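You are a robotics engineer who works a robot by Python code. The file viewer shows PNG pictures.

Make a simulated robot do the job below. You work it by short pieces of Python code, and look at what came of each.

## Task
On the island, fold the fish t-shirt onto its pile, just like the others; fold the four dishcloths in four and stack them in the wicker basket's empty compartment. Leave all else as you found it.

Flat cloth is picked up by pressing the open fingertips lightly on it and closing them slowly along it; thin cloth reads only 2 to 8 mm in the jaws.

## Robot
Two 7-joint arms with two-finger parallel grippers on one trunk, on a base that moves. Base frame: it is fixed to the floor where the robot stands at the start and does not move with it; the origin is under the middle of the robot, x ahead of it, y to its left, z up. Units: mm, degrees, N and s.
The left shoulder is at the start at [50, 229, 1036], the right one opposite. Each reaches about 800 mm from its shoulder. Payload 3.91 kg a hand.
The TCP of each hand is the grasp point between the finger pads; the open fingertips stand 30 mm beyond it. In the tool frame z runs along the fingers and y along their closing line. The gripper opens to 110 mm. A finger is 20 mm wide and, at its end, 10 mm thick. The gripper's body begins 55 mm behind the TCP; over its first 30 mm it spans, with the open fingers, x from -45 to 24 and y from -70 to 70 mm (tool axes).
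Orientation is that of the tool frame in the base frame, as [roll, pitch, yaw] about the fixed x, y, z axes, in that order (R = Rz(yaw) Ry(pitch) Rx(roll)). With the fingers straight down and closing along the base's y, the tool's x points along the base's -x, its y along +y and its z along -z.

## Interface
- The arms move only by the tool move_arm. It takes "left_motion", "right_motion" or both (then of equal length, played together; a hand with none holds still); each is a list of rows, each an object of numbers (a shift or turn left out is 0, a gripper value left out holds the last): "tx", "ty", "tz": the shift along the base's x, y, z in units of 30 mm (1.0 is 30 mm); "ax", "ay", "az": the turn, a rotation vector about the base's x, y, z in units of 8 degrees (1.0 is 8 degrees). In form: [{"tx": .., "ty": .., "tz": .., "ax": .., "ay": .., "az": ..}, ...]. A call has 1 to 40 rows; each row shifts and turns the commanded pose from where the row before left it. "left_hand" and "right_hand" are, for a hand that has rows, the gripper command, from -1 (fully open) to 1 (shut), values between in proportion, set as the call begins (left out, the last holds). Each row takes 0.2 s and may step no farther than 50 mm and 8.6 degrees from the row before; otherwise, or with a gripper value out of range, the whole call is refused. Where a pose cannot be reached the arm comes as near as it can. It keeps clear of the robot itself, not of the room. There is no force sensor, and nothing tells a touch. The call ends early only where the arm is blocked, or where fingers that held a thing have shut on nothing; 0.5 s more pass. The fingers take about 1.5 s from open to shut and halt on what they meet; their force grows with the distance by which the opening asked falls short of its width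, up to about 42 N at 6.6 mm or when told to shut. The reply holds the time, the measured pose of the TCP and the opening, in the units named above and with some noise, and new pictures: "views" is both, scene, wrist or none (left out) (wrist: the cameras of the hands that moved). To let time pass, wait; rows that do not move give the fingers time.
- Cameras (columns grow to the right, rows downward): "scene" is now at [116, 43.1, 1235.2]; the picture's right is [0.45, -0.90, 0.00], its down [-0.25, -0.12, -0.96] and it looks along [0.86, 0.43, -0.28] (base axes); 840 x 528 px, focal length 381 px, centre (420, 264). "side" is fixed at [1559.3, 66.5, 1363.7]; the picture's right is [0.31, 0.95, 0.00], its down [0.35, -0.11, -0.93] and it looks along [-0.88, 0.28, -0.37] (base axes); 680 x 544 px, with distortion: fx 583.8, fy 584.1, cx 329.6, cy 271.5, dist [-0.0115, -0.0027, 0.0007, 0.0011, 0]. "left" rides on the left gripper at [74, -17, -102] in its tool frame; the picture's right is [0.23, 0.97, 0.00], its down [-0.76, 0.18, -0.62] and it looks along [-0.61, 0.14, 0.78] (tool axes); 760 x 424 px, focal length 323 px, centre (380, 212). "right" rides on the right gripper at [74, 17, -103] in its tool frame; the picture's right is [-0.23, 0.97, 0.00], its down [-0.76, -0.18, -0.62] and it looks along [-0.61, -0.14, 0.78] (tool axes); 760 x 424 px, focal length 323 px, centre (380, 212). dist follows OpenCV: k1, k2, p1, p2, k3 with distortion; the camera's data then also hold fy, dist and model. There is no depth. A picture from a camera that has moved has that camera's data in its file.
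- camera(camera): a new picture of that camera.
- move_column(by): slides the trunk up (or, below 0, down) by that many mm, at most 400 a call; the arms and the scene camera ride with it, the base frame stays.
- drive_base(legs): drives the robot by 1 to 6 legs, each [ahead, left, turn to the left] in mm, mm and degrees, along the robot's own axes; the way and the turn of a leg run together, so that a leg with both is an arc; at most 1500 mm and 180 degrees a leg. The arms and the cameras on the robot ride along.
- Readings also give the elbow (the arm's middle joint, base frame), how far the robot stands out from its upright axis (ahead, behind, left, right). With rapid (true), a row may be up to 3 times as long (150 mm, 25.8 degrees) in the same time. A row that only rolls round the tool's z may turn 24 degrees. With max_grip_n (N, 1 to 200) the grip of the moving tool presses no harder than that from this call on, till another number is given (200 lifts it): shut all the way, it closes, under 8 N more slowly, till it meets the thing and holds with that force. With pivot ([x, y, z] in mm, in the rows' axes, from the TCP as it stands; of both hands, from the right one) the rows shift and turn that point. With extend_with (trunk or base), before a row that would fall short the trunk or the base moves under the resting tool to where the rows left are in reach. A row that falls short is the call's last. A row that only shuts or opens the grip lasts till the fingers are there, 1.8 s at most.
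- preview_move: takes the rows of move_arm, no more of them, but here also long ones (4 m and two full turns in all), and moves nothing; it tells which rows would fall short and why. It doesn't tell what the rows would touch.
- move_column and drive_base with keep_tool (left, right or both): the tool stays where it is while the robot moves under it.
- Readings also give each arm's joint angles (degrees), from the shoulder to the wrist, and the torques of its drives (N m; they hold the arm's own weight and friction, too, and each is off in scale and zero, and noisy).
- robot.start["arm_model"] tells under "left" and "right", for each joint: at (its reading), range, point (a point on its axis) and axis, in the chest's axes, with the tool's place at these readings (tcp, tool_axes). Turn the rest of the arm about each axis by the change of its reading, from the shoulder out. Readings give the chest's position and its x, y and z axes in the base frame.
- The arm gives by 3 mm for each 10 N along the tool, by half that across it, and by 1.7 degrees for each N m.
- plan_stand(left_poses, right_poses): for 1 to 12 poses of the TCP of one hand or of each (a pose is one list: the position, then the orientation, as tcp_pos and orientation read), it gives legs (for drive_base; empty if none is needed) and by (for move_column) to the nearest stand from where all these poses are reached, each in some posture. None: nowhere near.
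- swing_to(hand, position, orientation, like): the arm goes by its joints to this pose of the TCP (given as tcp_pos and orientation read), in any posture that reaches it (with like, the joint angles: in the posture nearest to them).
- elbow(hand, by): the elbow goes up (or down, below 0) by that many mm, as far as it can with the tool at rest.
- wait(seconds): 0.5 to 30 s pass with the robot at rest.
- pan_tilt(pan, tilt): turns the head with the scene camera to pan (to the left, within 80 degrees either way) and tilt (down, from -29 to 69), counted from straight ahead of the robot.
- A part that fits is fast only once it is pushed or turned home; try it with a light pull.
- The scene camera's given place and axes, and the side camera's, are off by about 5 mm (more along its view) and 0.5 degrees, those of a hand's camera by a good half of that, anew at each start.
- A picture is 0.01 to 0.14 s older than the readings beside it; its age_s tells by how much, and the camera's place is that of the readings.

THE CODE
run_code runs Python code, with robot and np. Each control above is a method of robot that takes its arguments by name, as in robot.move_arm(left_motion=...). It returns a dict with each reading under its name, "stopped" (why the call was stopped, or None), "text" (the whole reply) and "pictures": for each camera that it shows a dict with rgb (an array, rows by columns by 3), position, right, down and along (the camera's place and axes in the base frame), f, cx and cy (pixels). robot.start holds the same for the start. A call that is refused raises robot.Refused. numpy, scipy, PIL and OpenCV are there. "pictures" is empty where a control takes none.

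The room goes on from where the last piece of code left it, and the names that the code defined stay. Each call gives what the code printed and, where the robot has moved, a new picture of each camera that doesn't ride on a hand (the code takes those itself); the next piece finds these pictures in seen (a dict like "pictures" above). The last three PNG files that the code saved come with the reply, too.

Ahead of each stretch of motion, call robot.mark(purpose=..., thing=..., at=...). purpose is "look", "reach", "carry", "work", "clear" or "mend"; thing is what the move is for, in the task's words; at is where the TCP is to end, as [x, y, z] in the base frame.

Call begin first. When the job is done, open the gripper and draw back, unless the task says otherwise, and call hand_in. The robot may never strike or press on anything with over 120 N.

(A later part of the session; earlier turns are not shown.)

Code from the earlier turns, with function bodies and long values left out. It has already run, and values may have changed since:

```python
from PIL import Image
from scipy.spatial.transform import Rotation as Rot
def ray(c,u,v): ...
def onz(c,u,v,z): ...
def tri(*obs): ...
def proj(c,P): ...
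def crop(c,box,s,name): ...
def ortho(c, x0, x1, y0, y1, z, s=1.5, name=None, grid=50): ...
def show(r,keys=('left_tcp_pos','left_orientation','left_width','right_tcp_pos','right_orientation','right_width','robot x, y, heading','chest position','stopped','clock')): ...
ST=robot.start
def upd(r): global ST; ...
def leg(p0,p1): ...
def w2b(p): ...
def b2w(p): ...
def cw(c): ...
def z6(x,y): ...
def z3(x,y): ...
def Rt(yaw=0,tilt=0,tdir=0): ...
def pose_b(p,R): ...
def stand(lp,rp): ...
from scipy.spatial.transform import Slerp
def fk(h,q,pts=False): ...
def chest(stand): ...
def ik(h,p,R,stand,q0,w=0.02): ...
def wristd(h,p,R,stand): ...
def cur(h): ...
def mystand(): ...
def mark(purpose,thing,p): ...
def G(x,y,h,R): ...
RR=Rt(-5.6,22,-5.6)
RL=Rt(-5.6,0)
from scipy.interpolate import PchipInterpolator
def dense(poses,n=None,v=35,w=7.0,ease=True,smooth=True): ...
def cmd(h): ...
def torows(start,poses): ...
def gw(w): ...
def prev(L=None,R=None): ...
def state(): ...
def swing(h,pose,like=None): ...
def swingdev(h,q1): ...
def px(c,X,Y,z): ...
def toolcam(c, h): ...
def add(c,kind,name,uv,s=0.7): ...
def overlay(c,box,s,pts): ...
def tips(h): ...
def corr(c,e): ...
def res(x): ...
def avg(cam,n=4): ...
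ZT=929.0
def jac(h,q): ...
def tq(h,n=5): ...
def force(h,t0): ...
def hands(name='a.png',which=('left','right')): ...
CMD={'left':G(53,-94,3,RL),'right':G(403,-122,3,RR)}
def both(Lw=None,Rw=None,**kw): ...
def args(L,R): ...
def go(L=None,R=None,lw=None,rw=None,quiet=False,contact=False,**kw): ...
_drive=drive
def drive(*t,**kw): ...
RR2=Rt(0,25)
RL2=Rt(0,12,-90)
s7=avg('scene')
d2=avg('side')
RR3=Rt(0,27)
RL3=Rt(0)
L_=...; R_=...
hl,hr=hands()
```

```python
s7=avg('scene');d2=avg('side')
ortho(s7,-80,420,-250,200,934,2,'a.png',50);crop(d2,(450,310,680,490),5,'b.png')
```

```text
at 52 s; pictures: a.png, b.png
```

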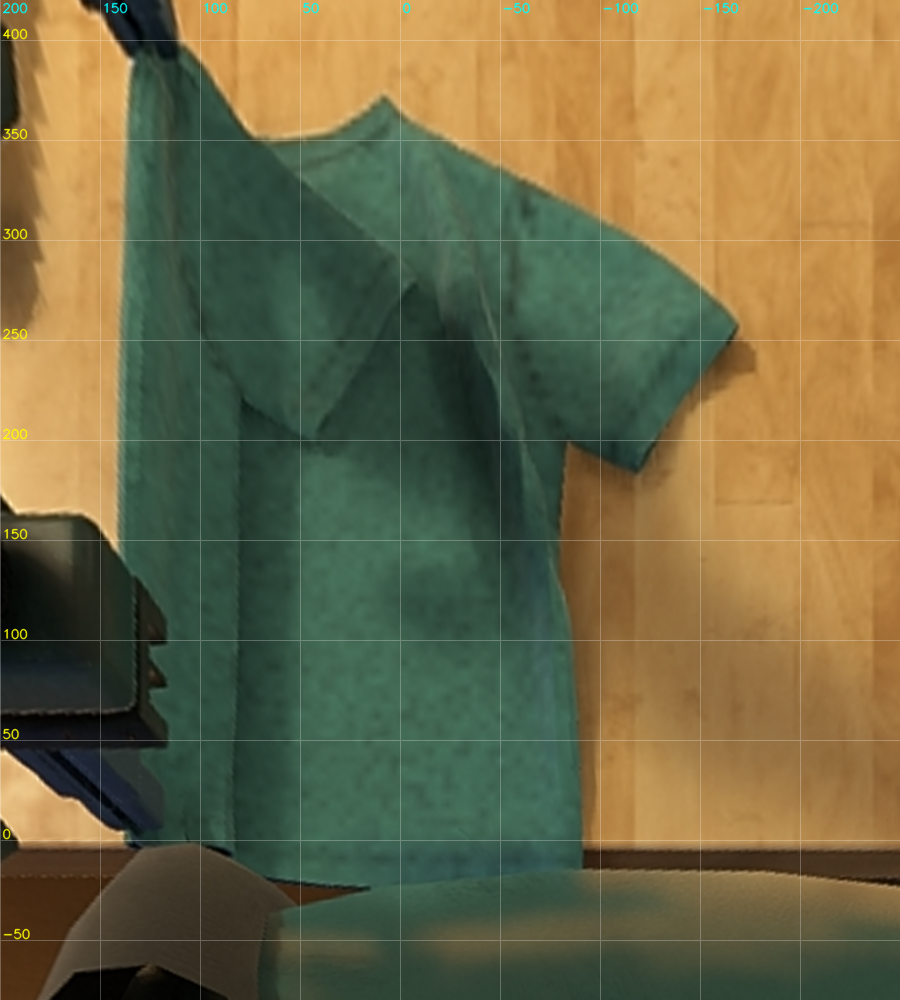

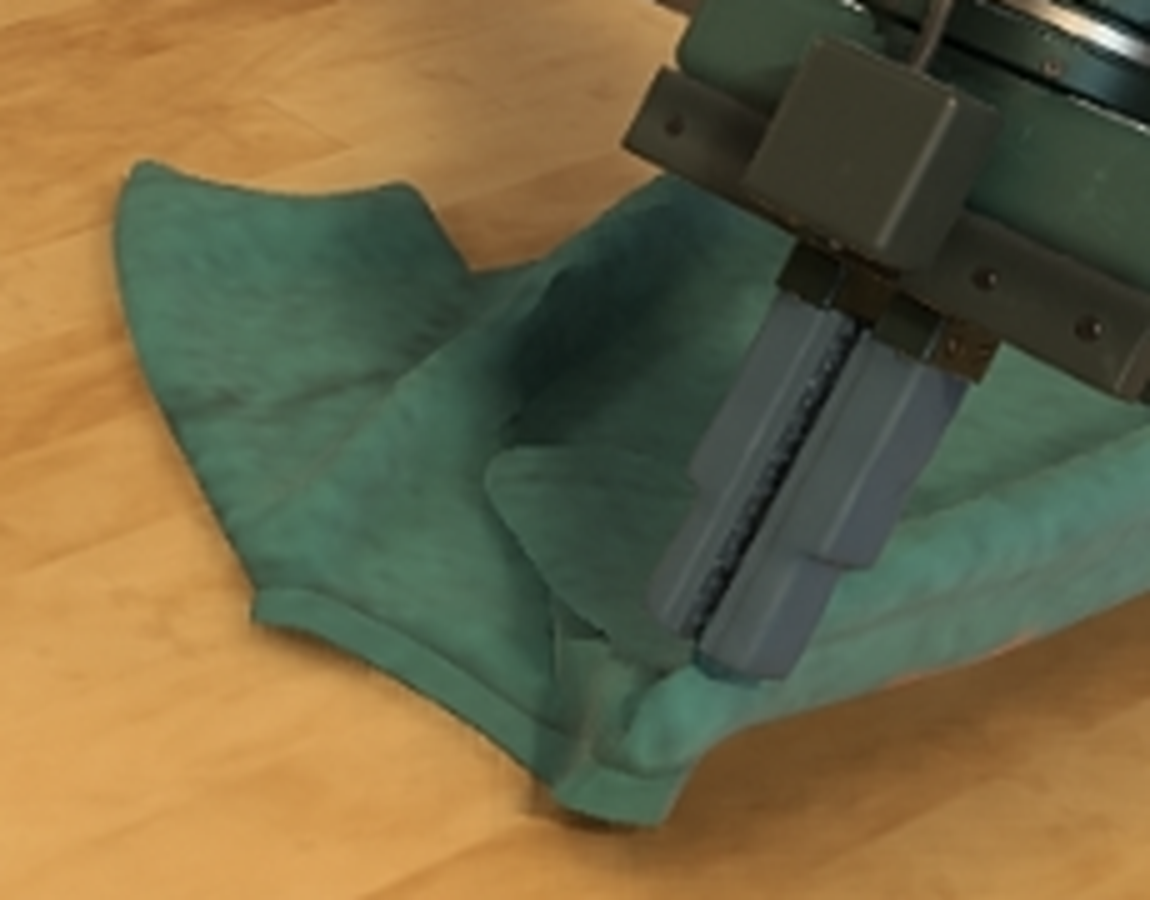

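```python
mark('work','fish t-shirt',G(340,142,14,RR3)[0])
L_,R_=both([G(-12,124,30,Rt(0,10,-90)),G(-12,144,14,Rt(0,20,-90))],[G(340,122,29,RR3),G(340,141,14,Rt(0,29))],v=14)
prev(L_,R_);go(L_,R_,quiet=True)
mark('clear','fish t-shirt',G(330,141,70,RR3)[0])
go(lw=24,rw=24,quiet=True)
mark('reach','fish t-shirt',G(235,-130,0,Rt(0,5))[0])
L_,R_=both([G(-12,152,50,Rt(0,18,-90)),G(-5,90,85,Rt(0,8,-90)),G(10,-60,70,Rt(0))],[G(335,141,55,Rt(0,28)),G(300,60,100,Rt(0,20)),G(235,-140,80,Rt(0,5))])
prev(L_,R_);go(L_,R_);hl,hr=hands('b.png')
s8=avg('scene');d3=avg('side');ortho(s8,-80,420,-250,200,934,2,'a.png',50)
```

```text
PREVIEW every row is in reach
PREVIEW every row is in reach
t 57.8 stand [-307.9 -119.7   25.  1236.2]
 left: tcp [  10.7  -58.9 1028.9] tip [ 10.9 -59.1 998.9] z [ 0.01 -0.01 -1.  ] y [-0.    1.   -0.01] w 23.9 q [ 92.   2. -95. 104.  90. -85.  78.] tq [10.7, 0.49, 6.59, 0.5, 0.06, 0.09, -0.02]
 right: tcp [ 231.7 -139.3 1039.3] tip [ 234.4 -139.4 1009.4] z [ 0.09 -0.01 -1.  ] y [-0.    1.   -0.01] w 23.5 q [ 110.   48. -118.  102.  -84.   74. -104.] tq [11.99, -2.07, 5.91, -1.66, -0.09, 0.04, -0.06]
at 58 s; pictures: scene, side, b.png, a.png
```

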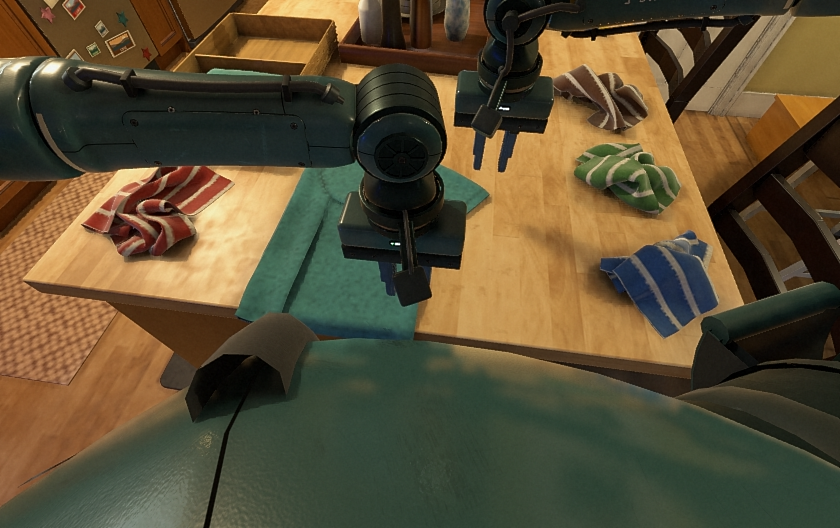

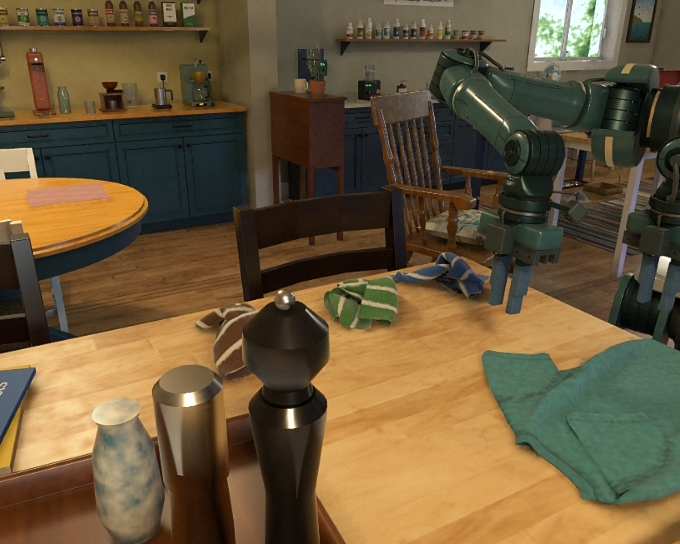

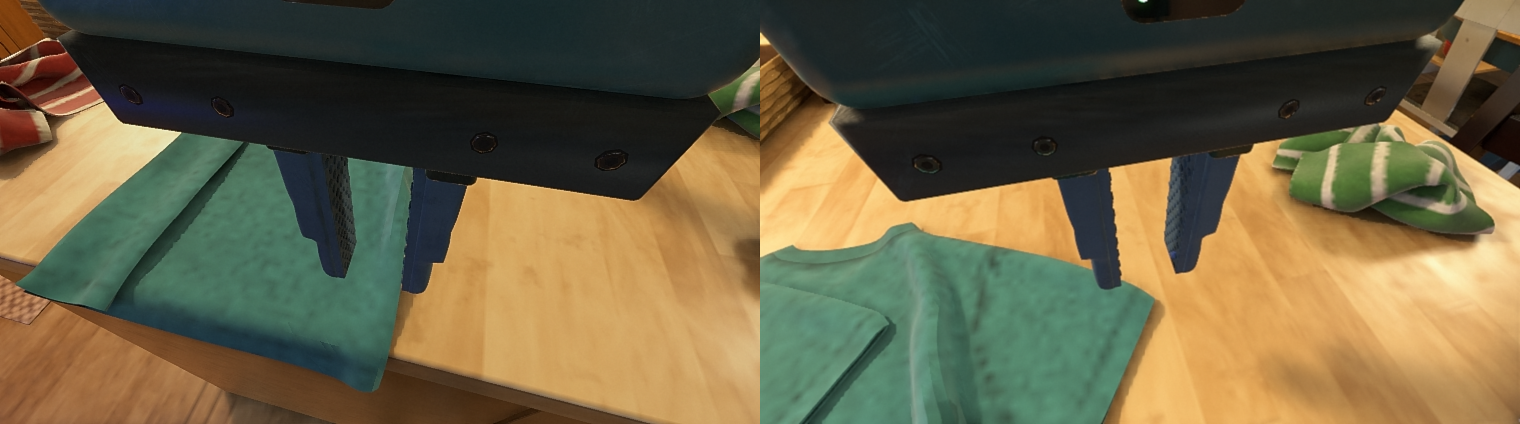

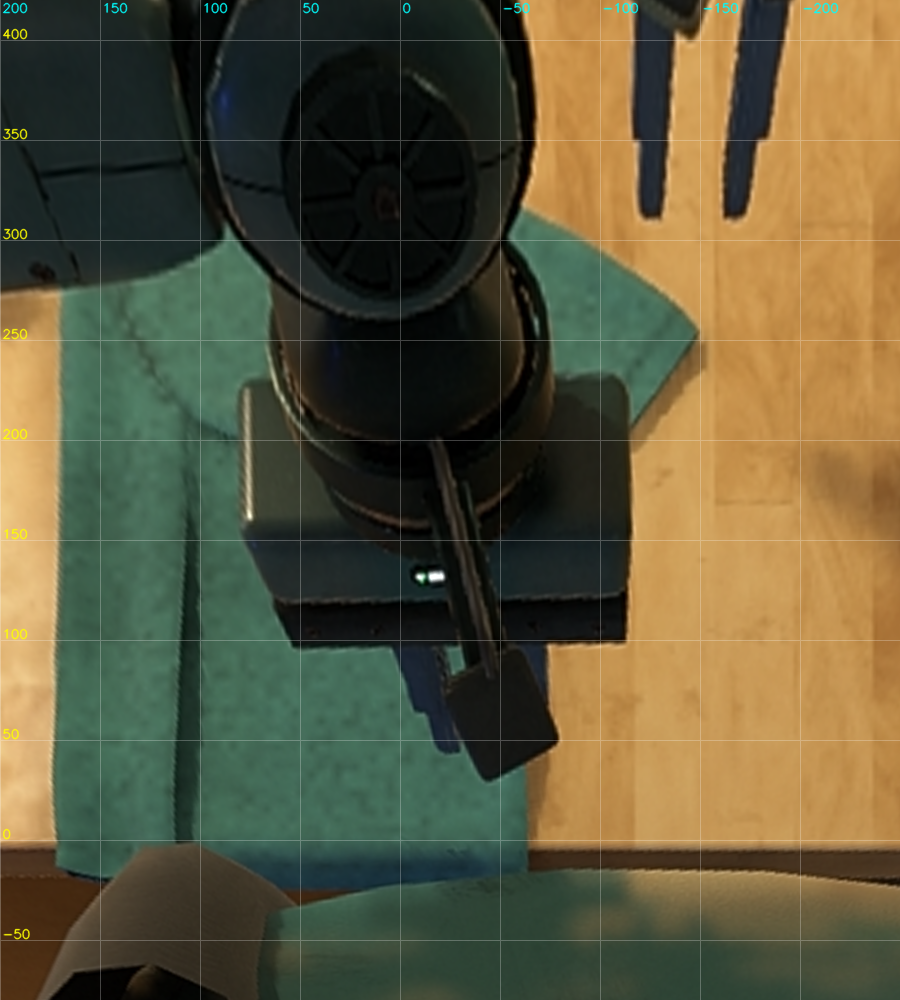

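```python
a=ortho(d3,-60,400,-200,200,935,1.9,None,50);b=ortho(hr,-60,400,-200,200,935,1.9,None,50);c=ortho(hl,-60,400,-200,200,935,1.9,None,50)
b[int((400-150)*1.9):]=c[int((400-150)*1.9):]
Image.fromarray(np.hstack([a,b])).save('a.png');crop(d3,(470,320,680,520),5,'b.png')
```

```text
at 58 s; pictures: a.png, b.png
```

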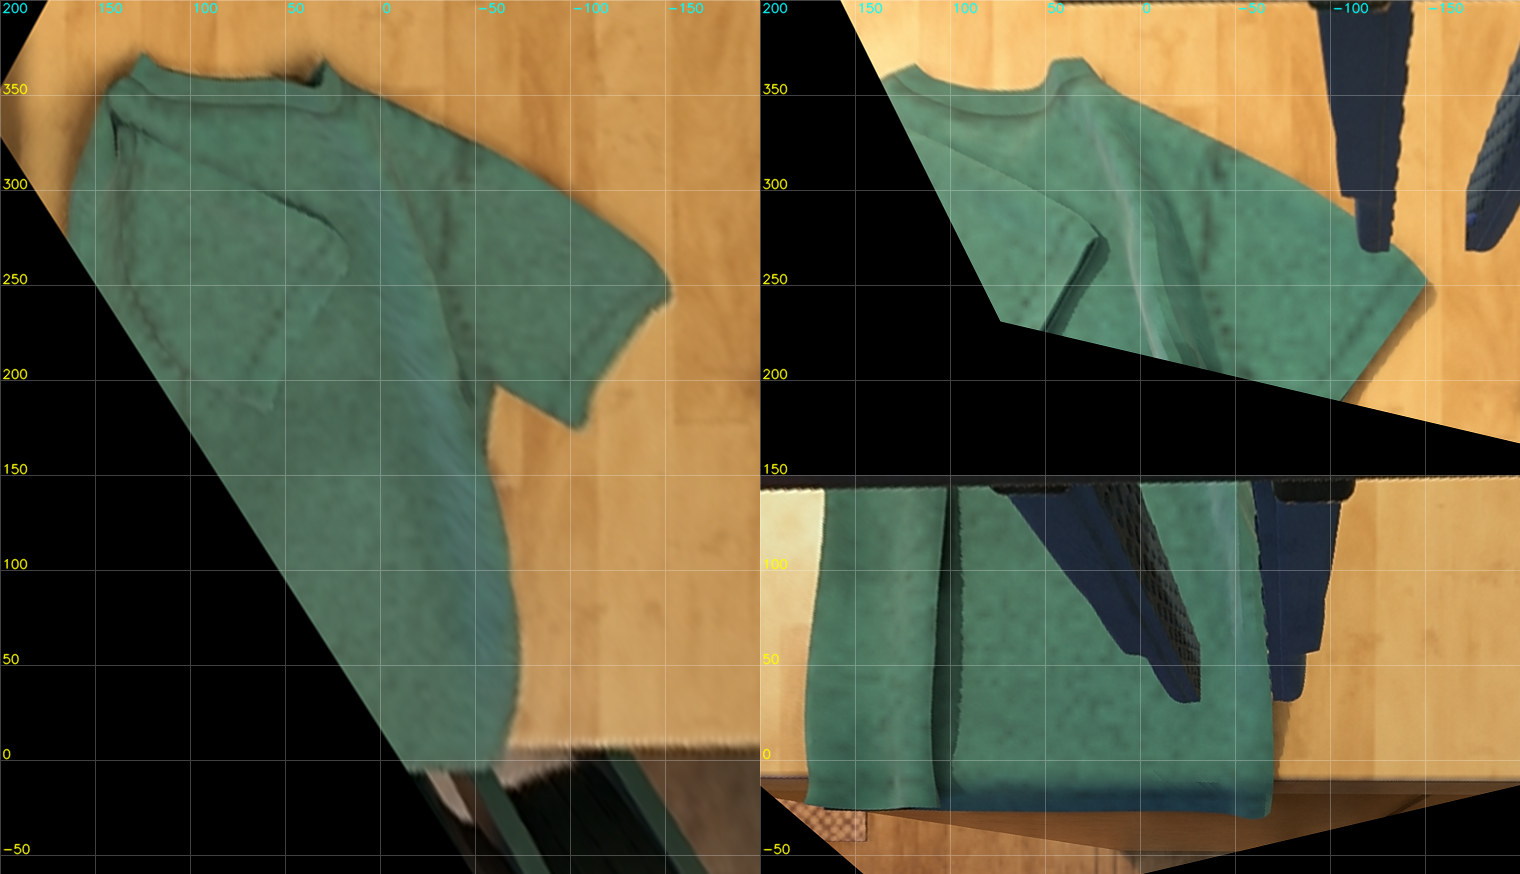

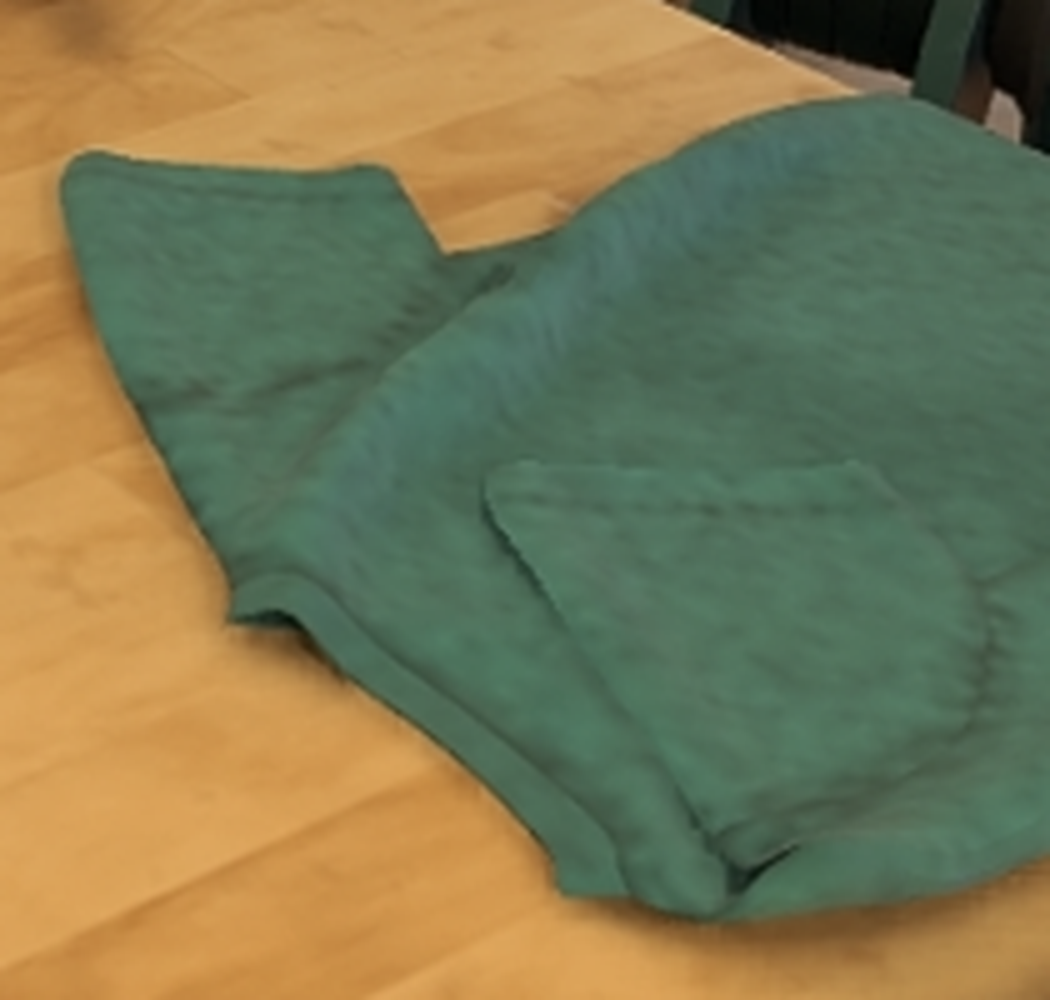

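```python
RRc=Rt(-30,0)
mark('reach','fish t-shirt',G(227,-112,3,RRc)[0])
L_,R_=both([G(7,-47,30,Rt(0)),G(7,-47,14,Rt(0))],[G(228,-114,32,RRc),G(227,-112,14,RRc)],v=20)
L_+=[G(7,-47,7,Rt(0)),G(7,-47,3,Rt(0))];R_+=[G(227,-112,7,RRc),G(227,-112,3,RRc)]
T0={h:np.array(ST[h+'_joint torques']) for h in('left','right')}
go(L_,R_,lw=31,rw=31,contact=True)
for h in T0: print(h,force(h,T0[h]).round(1))
h1=[avg(h,2) for h in('left','right')]
mark('work','fish t-shirt',G(227,-112,3,RRc)[0])
go(lw=0,rw=0)
h2=[avg(h,2) for h in('left','right')]
Image.fromarray(np.vstack([np.hstack([np.rot90(c['rgb'],2) for c in hh]) for hh in(h1,h2)])).save('b.png')
s8=avg('scene');d3=avg('side')
Image.fromarray(np.hstack([ortho(c,-60,400,-200,200,937,1.9,None,50) for c in(s8,d3)])).save('a.png')
```

```text
left off by [0.1 0.2 2.8]
   right off by [0.1 0.6 4.2]
t 59.9 stand [-308.8 -120.    25.  1237.2]
 left: tcp [  7.1 -46.8 964.8] tip [  7.4 -47.  934.8] z [ 0.01 -0.01 -1.  ] y [-0.    1.   -0.01] w 30.9 q [  86.    3. -102.  104.   83.  -79.   77.] tq [10.09, -0.51, 4.79, 0.67, 0.15, -0.01, 0.04]
 right: tcp [ 227.1 -111.4  966.2] tip [ 227.2 -111.5  936.2] z [ 0.01 -0.   -1.  ] y [ 0.5   0.87 -0.  ] w 30.7 q [ 101.   40. -120.   94.  -83.   66.  -75.] tq [9.17, -0.95, 3.18, 0.08, 0.24, -0.4, 0.02]
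left [ 0.6 -0.3  4.7]
right [ 1.2 -2.   9.9]
   left off by [0.3 0.5 2.8]
   right off by [0.4 1.8 4. ]
t 61.3 stand [-309.  -119.8   25.  1236.8]
 left: tcp [  7.3 -46.5 964.8] tip [  7.5 -46.5 934.8] z [ 0.01 -0.   -1.  ] y [ 0.  1. -0.] w 3.1 q [  86.    3. -102.  104.   83.  -79.   77.] tq [9.12, -0.92, 3.85, 0.93, -0.04, 0.14, 0.06]
 right: tcp [ 227.4 -110.2  966. ] tip [ 227.4 -110.2  936. ] z [ 0.  0. -1.] y [0.5  0.86 0.  ] w 2.9 q [ 101.   40. -120.   94.  -83.   66.  -75.] tq [8.71, -0.66, 2.7, -1.16, -0.04, 0.02, -0.09]
at 61 s; pictures: scene, side, b.png, a.png
```

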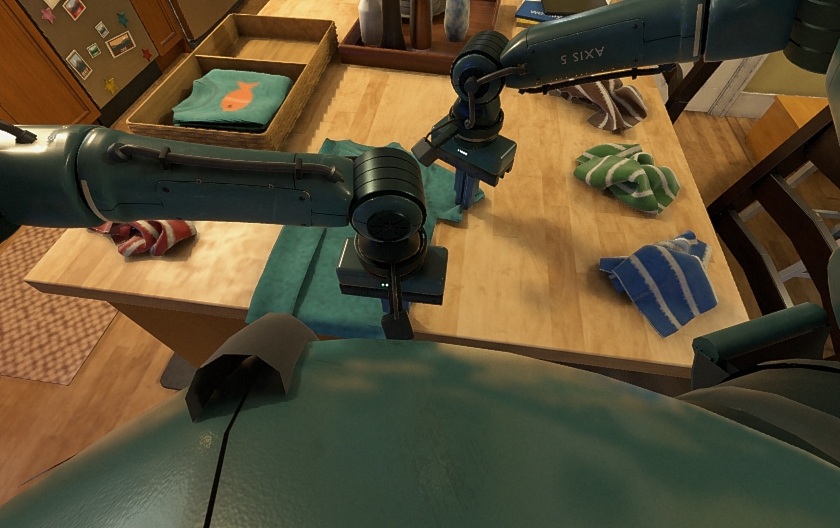

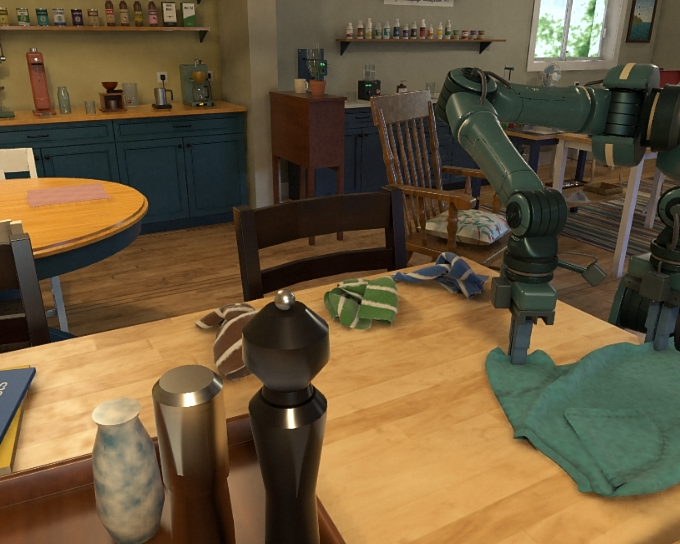

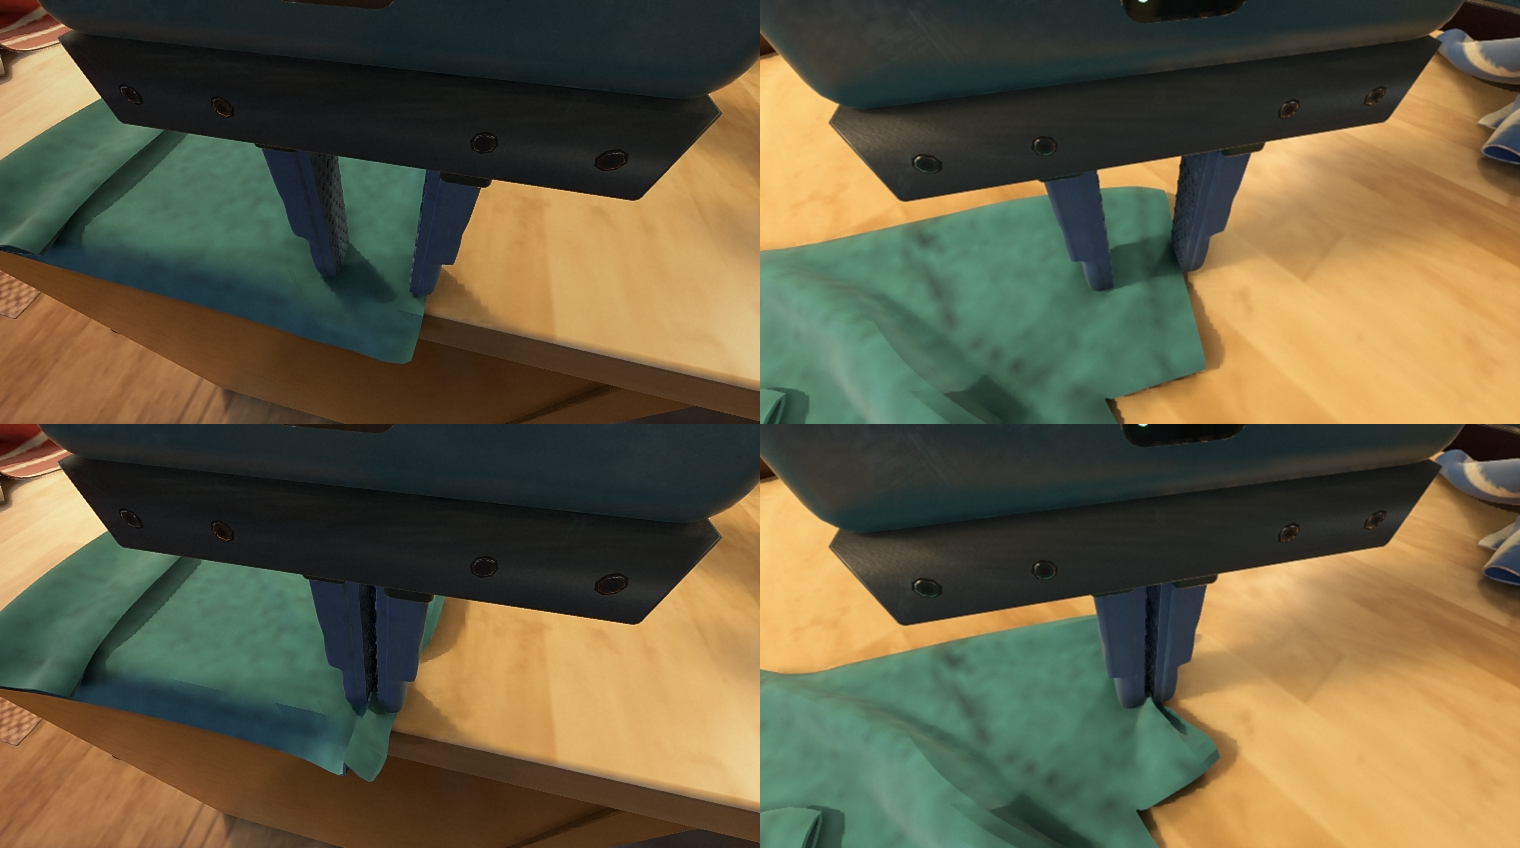

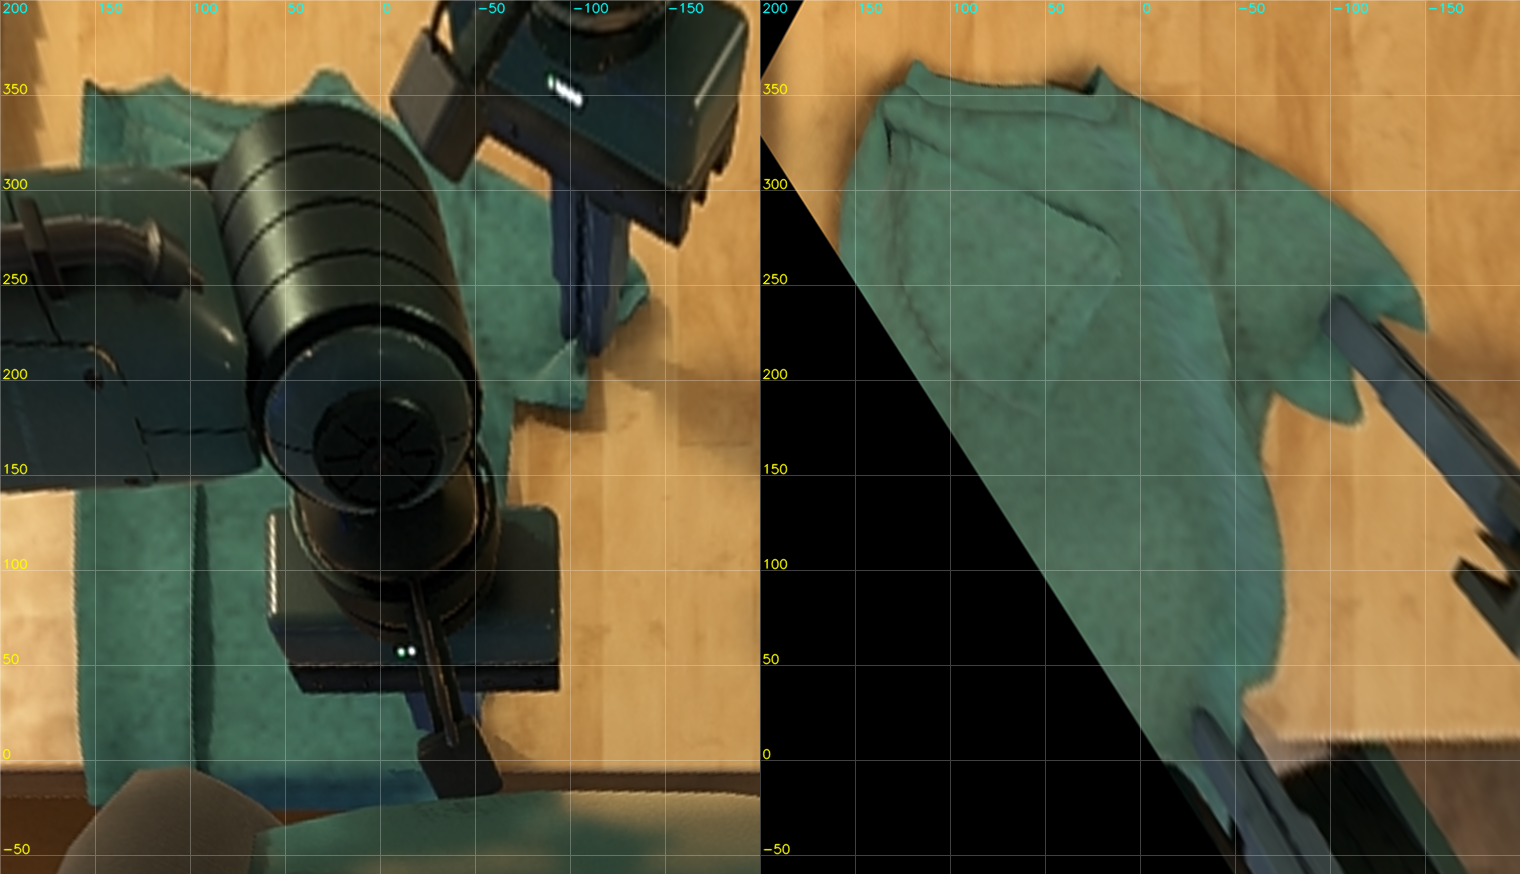

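```python
def RX(a): return Rot.from_euler('x',a,degrees=True).as_matrix()
def RY(a): return Rot.from_euler('y',a,degrees=True).as_matrix()
def RZ(a): return Rot.from_euler('z',a,degrees=True).as_matrix()
def T(x,y,h,R): return (np.array([x,y,ZT+h])-30*R[:,2],R)   # tip centre at height h
Lw=[T(7,-46,18,RX(-5)@Rt()),T(7,-38,28,RX(-15)@Rt()),T(7,-24,31,RX(-27)@Rt()),T(7,-14,27,RX(-38)@Rt()),T(7,-10,21,RX(-45)@Rt())]
Rw=[T(227,-100,42,Rt(-22,3)),T(227,-66,74,RX(-6)@Rt(-10,6)),T(227,-15,84,RX(-14)@Rt(0,10)),T(227,35,62,RX(-22)@Rt(12,13)),T(227,62,27,RX(-28)@Rt(22,15))]
def sync(Lw,Rw,per):
    """both hands pass their i-th waypoints together; per = rows for each leg"""
    out=[]
    per=[per]*len(Lw or Rw) if np.isscalar(per) else per
    s=np.r_[0,np.cumsum(per)];t=np.arange(1,s[-1]+1)
    for h,w in(('left',Lw),('right',Rw)):
        if not w: out.append(None);continue
        ps=[cmd(h)]+w;P=np.array([p+30*R[:,2] for p,R in ps]);Rs=Slerp(s,Rot.from_matrix([R for _,R in ps]))(t).as_matrix()
        pp=PchipInterpolator(s,P)(t) if len(P)>2 else P[0]+(P[1]-P[0])*(t/s[-1])[:,None]
        out.append([(p-30*R[:,2],R) for p,R in zip(pp,Rs)])
    return out
mark('work','fish t-shirt',Rw[-1][0])
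L_,R_=sync(Lw,Rw,3);prev(L_,R_);go(L_,R_)
def look(box=(-60,400,-200,200),z=940,s=1.9,cams=('scene','side')):
    global V
    V={c:avg(c,3) for c in('scene','side','left','right')}
    Image.fromarray(np.hstack([np.rot90(V[c]['rgb'],2) for c in('left','right')])).save('b.png')
    Image.fromarray(np.hstack([ortho(V[c],*box,z,s,None,50) for c in cams])).save('a.png')
look()
```

```text
PREVIEW every row is in reach
t 65.0 stand [-307.8 -120.    25.  1236.7]
 left: tcp [  8.1  11.9 971.6] tip [  8.3  -9.4 950.5] z [ 0.01 -0.71 -0.7 ] y [ 0.    0.7  -0.71] w 3.4 q [ 66.  35. -86. 108. 103. -55.  36.] tq [11.18, -0.06, 5.88, 2.63, 0.43, 0.33, 0.09]
 right: tcp [218.9  76.  981.4] tip [226.8  62.4 955.9] z [ 0.26 -0.45 -0.85] y [-0.36  0.77 -0.52] w 2.5 q [  92.  -12. -122.   42.  -86.   93. -129.] tq [15.2, 0.15, 3.03, -2.75, -0.33, 0.42, -0.09]
at 65 s; pictures: scene, side, b.png, a.png
```

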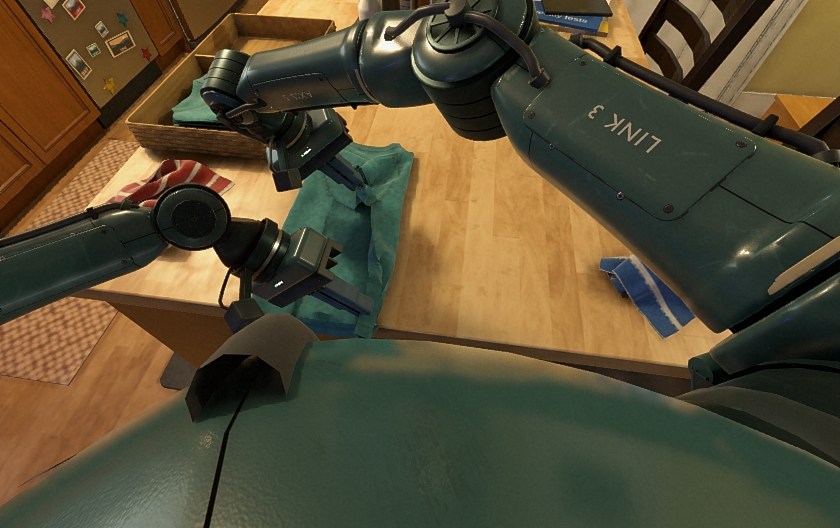

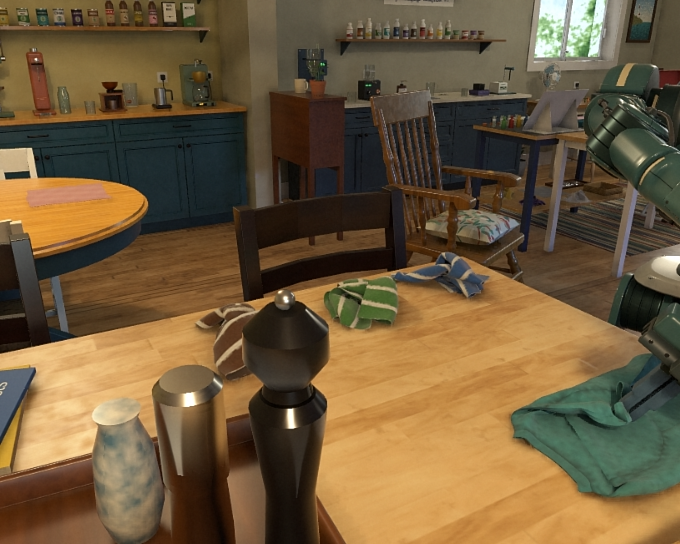

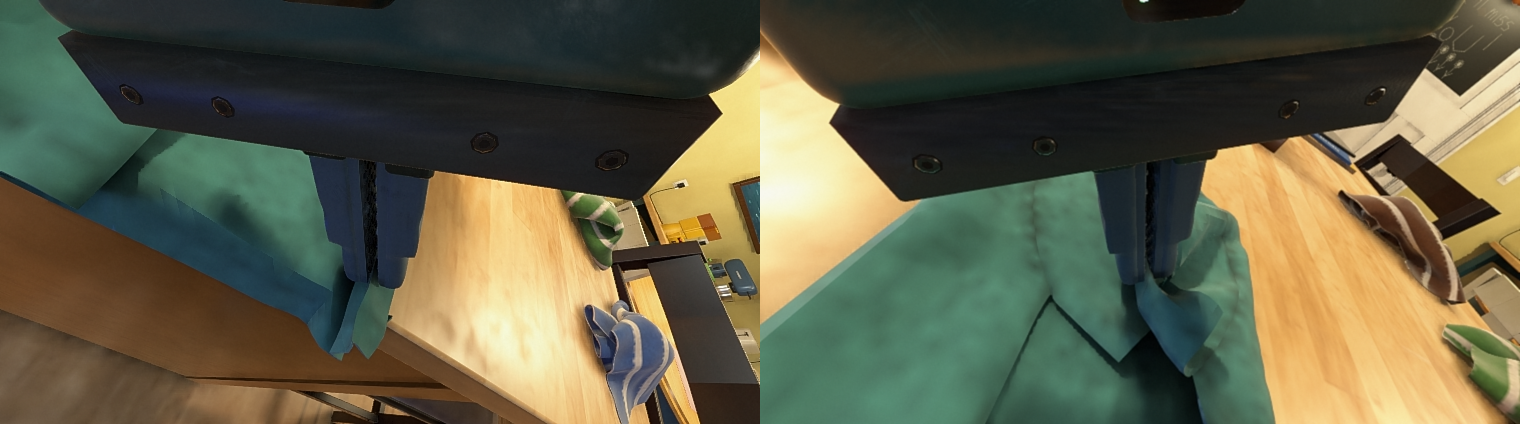

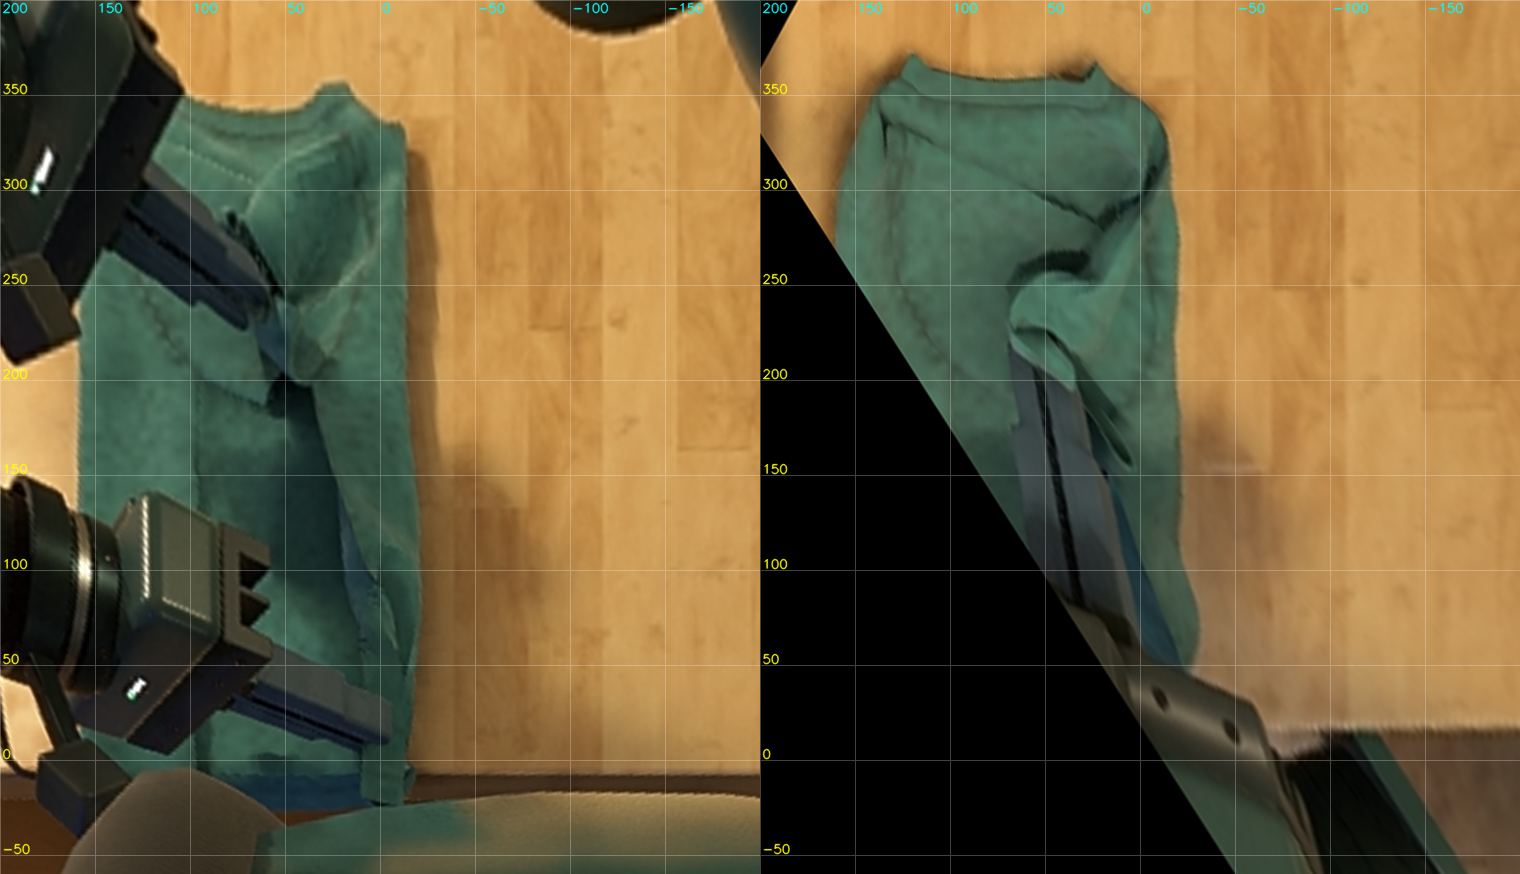

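```python
mark('clear','fish t-shirt',T(20,60,120,Rt())[0])
go(lw=15,rw=15,quiet=True)
Lw=[T(7,12,23,RX(-45)@Rt()),T(7,36,27,RX(-42)@Rt()),T(10,62,65,RX(-32)@Rt()),T(15,150,130,RX(-20)@Rt())]
Rw=[T(229,80,28,RX(-22)@Rt(22,17)),T(231,100,32,RX(-15)@Rt(20,18)),T(235,100,75,RX(-3)@Rt(15,15)),T(250,-20,130,RX(10)@Rt(15,10))]
L_,R_=sync(Lw,Rw,[3,3,3,5]);prev(L_,R_);go(L_,R_);look()
```

```text
PREVIEW every row is in reach
t 69.2 stand [-307.9 -119.6   25.  1235.2]
 left: tcp [  15.3  161.2 1088. ] tip [  15.3  150.8 1059.9] z [ 0.   -0.35 -0.94] y [ 0.    0.94 -0.35] w 15.3 q [ 90.  45. -84. 107. 108. -83.  37.] tq [11.09, -0.63, 6.1, -0.14, 0.24, 0.2, 0.0]
 right: tcp [ 244.3  -24.9 1088.1] tip [ 249.7  -19.7 1059. ] z [ 0.18  0.17 -0.97] y [-0.26  0.96  0.12] w 14.7 q [ 109.   35. -110.   92.  -84.   69. -113.] tq [13.34, -0.43, 5.88, -1.94, -0.28, -0.3, 0.02]
at 69 s; pictures: scene, side, b.png, a.png
```

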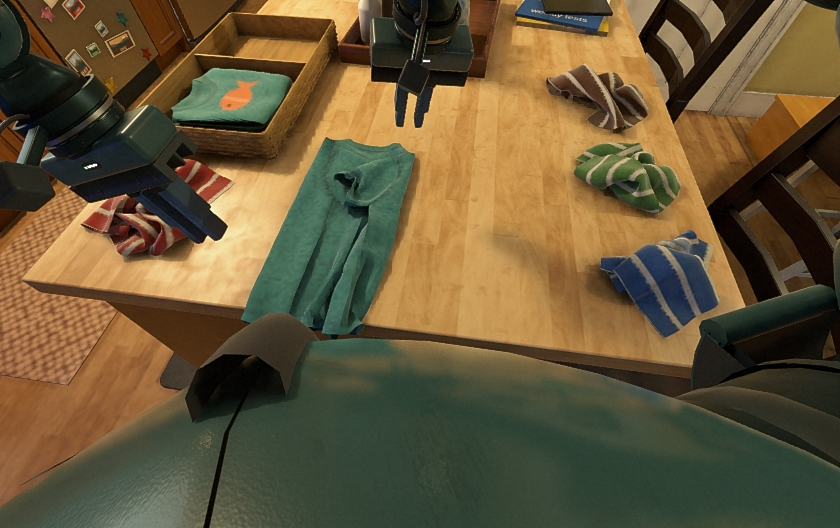

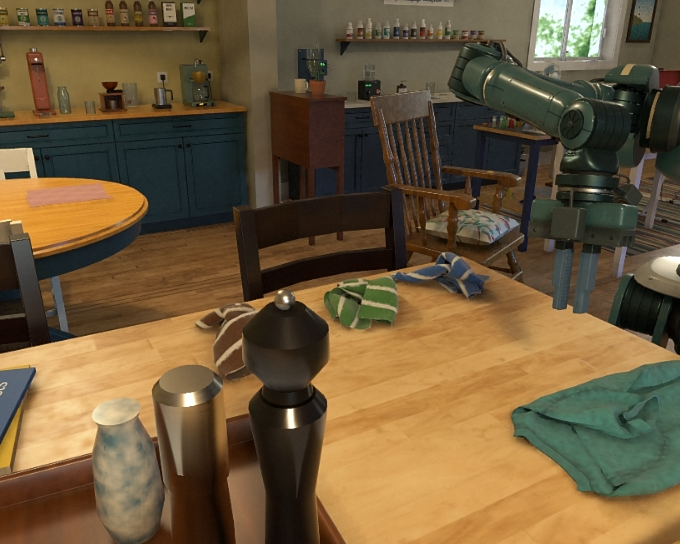

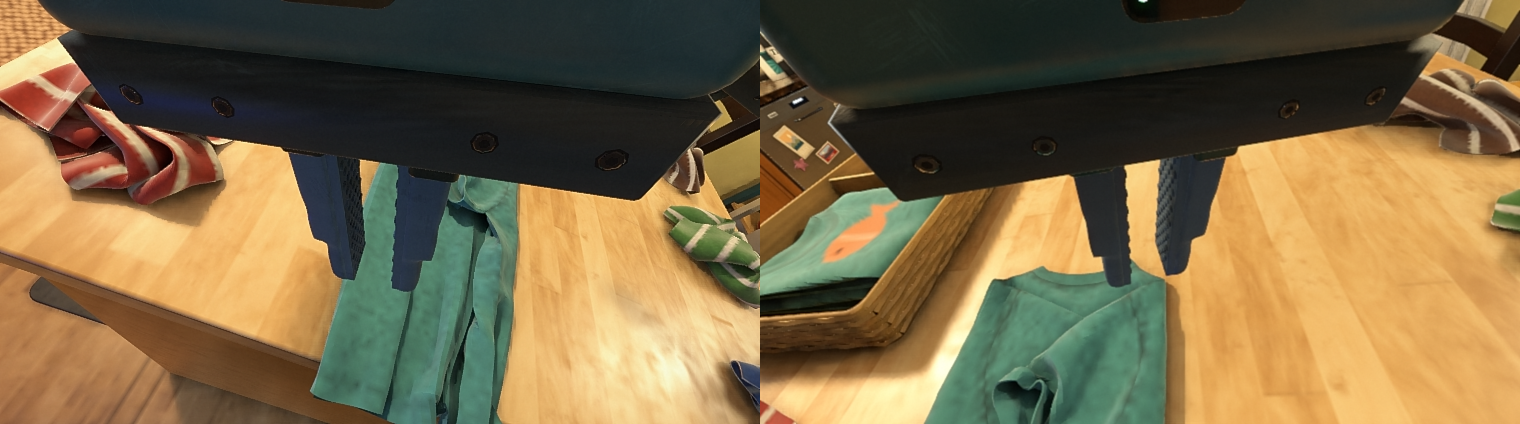

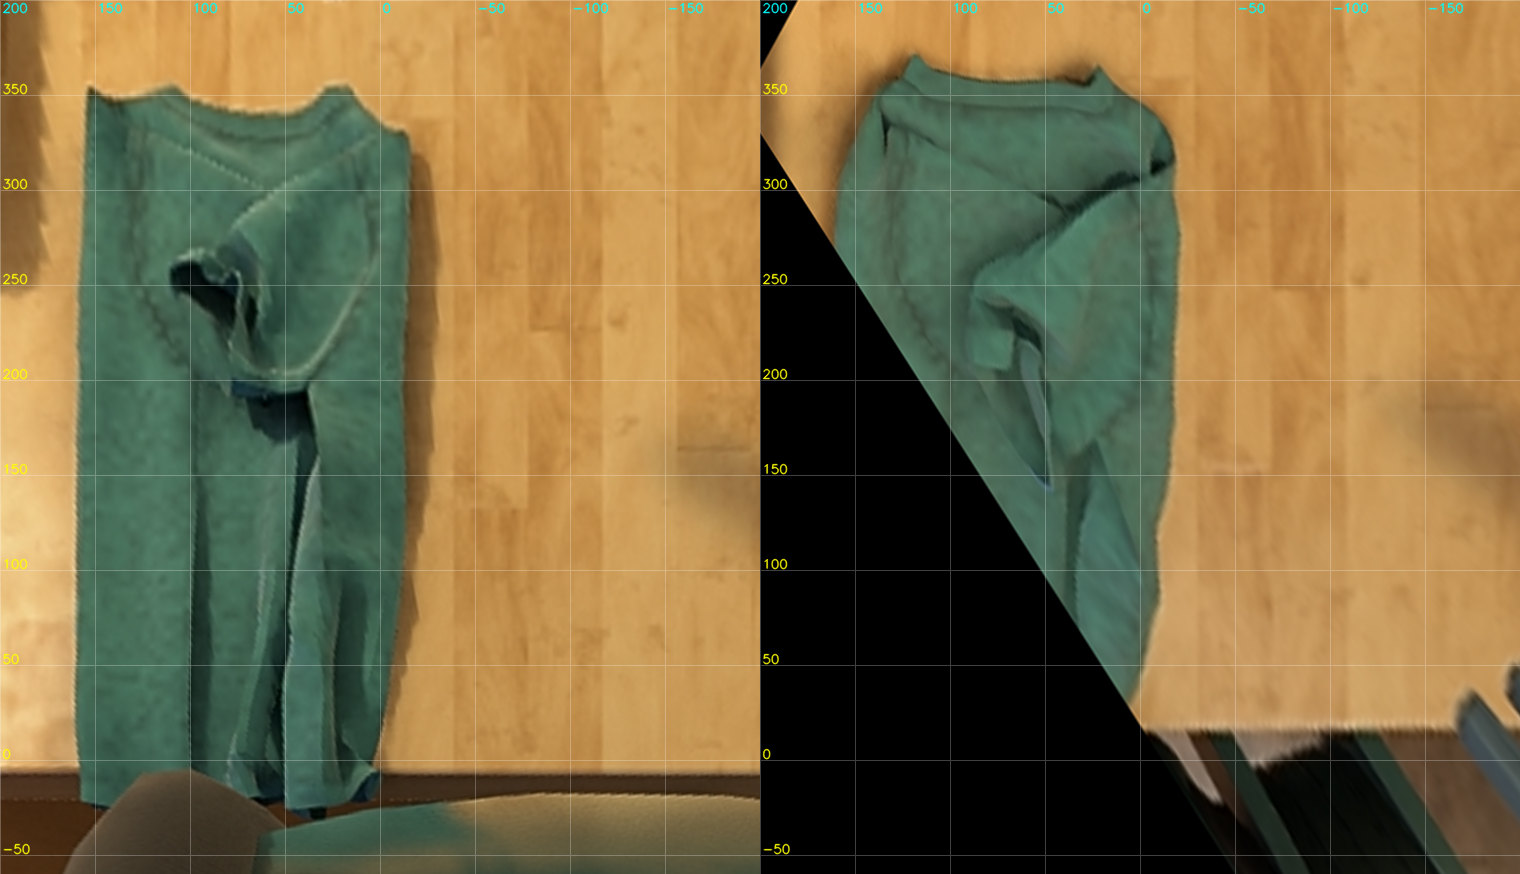

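```python
V={c:avg(c,8) for c in('scene','side','left','right')}
def zoom(c,box,s,flip=False):
    a=np.rot90(c['rgb'],2) if flip else c['rgb']
    im=Image.fromarray(np.ascontiguousarray(a)).crop(box);im=np.array(im.resize((int(im.width*s),int(im.height*s)),Image.LANCZOS))
    return (255*(im/255.)**.75).astype('u1')
def sheet(ims,name):
    H=max(i.shape[0] for i in ims);Image.fromarray(np.hstack([np.pad(i,((0,H-i.shape[0]),(0,6),(0,0))) for i in ims])).save(name)
sheet([zoom(V['scene'],(235,130,425,345),4.4),zoom(V['left'],(300,170,540,424),3.7,True)],'a.png')
sheet([zoom(V['side'],(500,340,680,510),4.8),zoom(V['right'],(160,255,420,424),3.3,True)],'b.png')
```

```text
at 69 s; pictures: a.png, b.png
```

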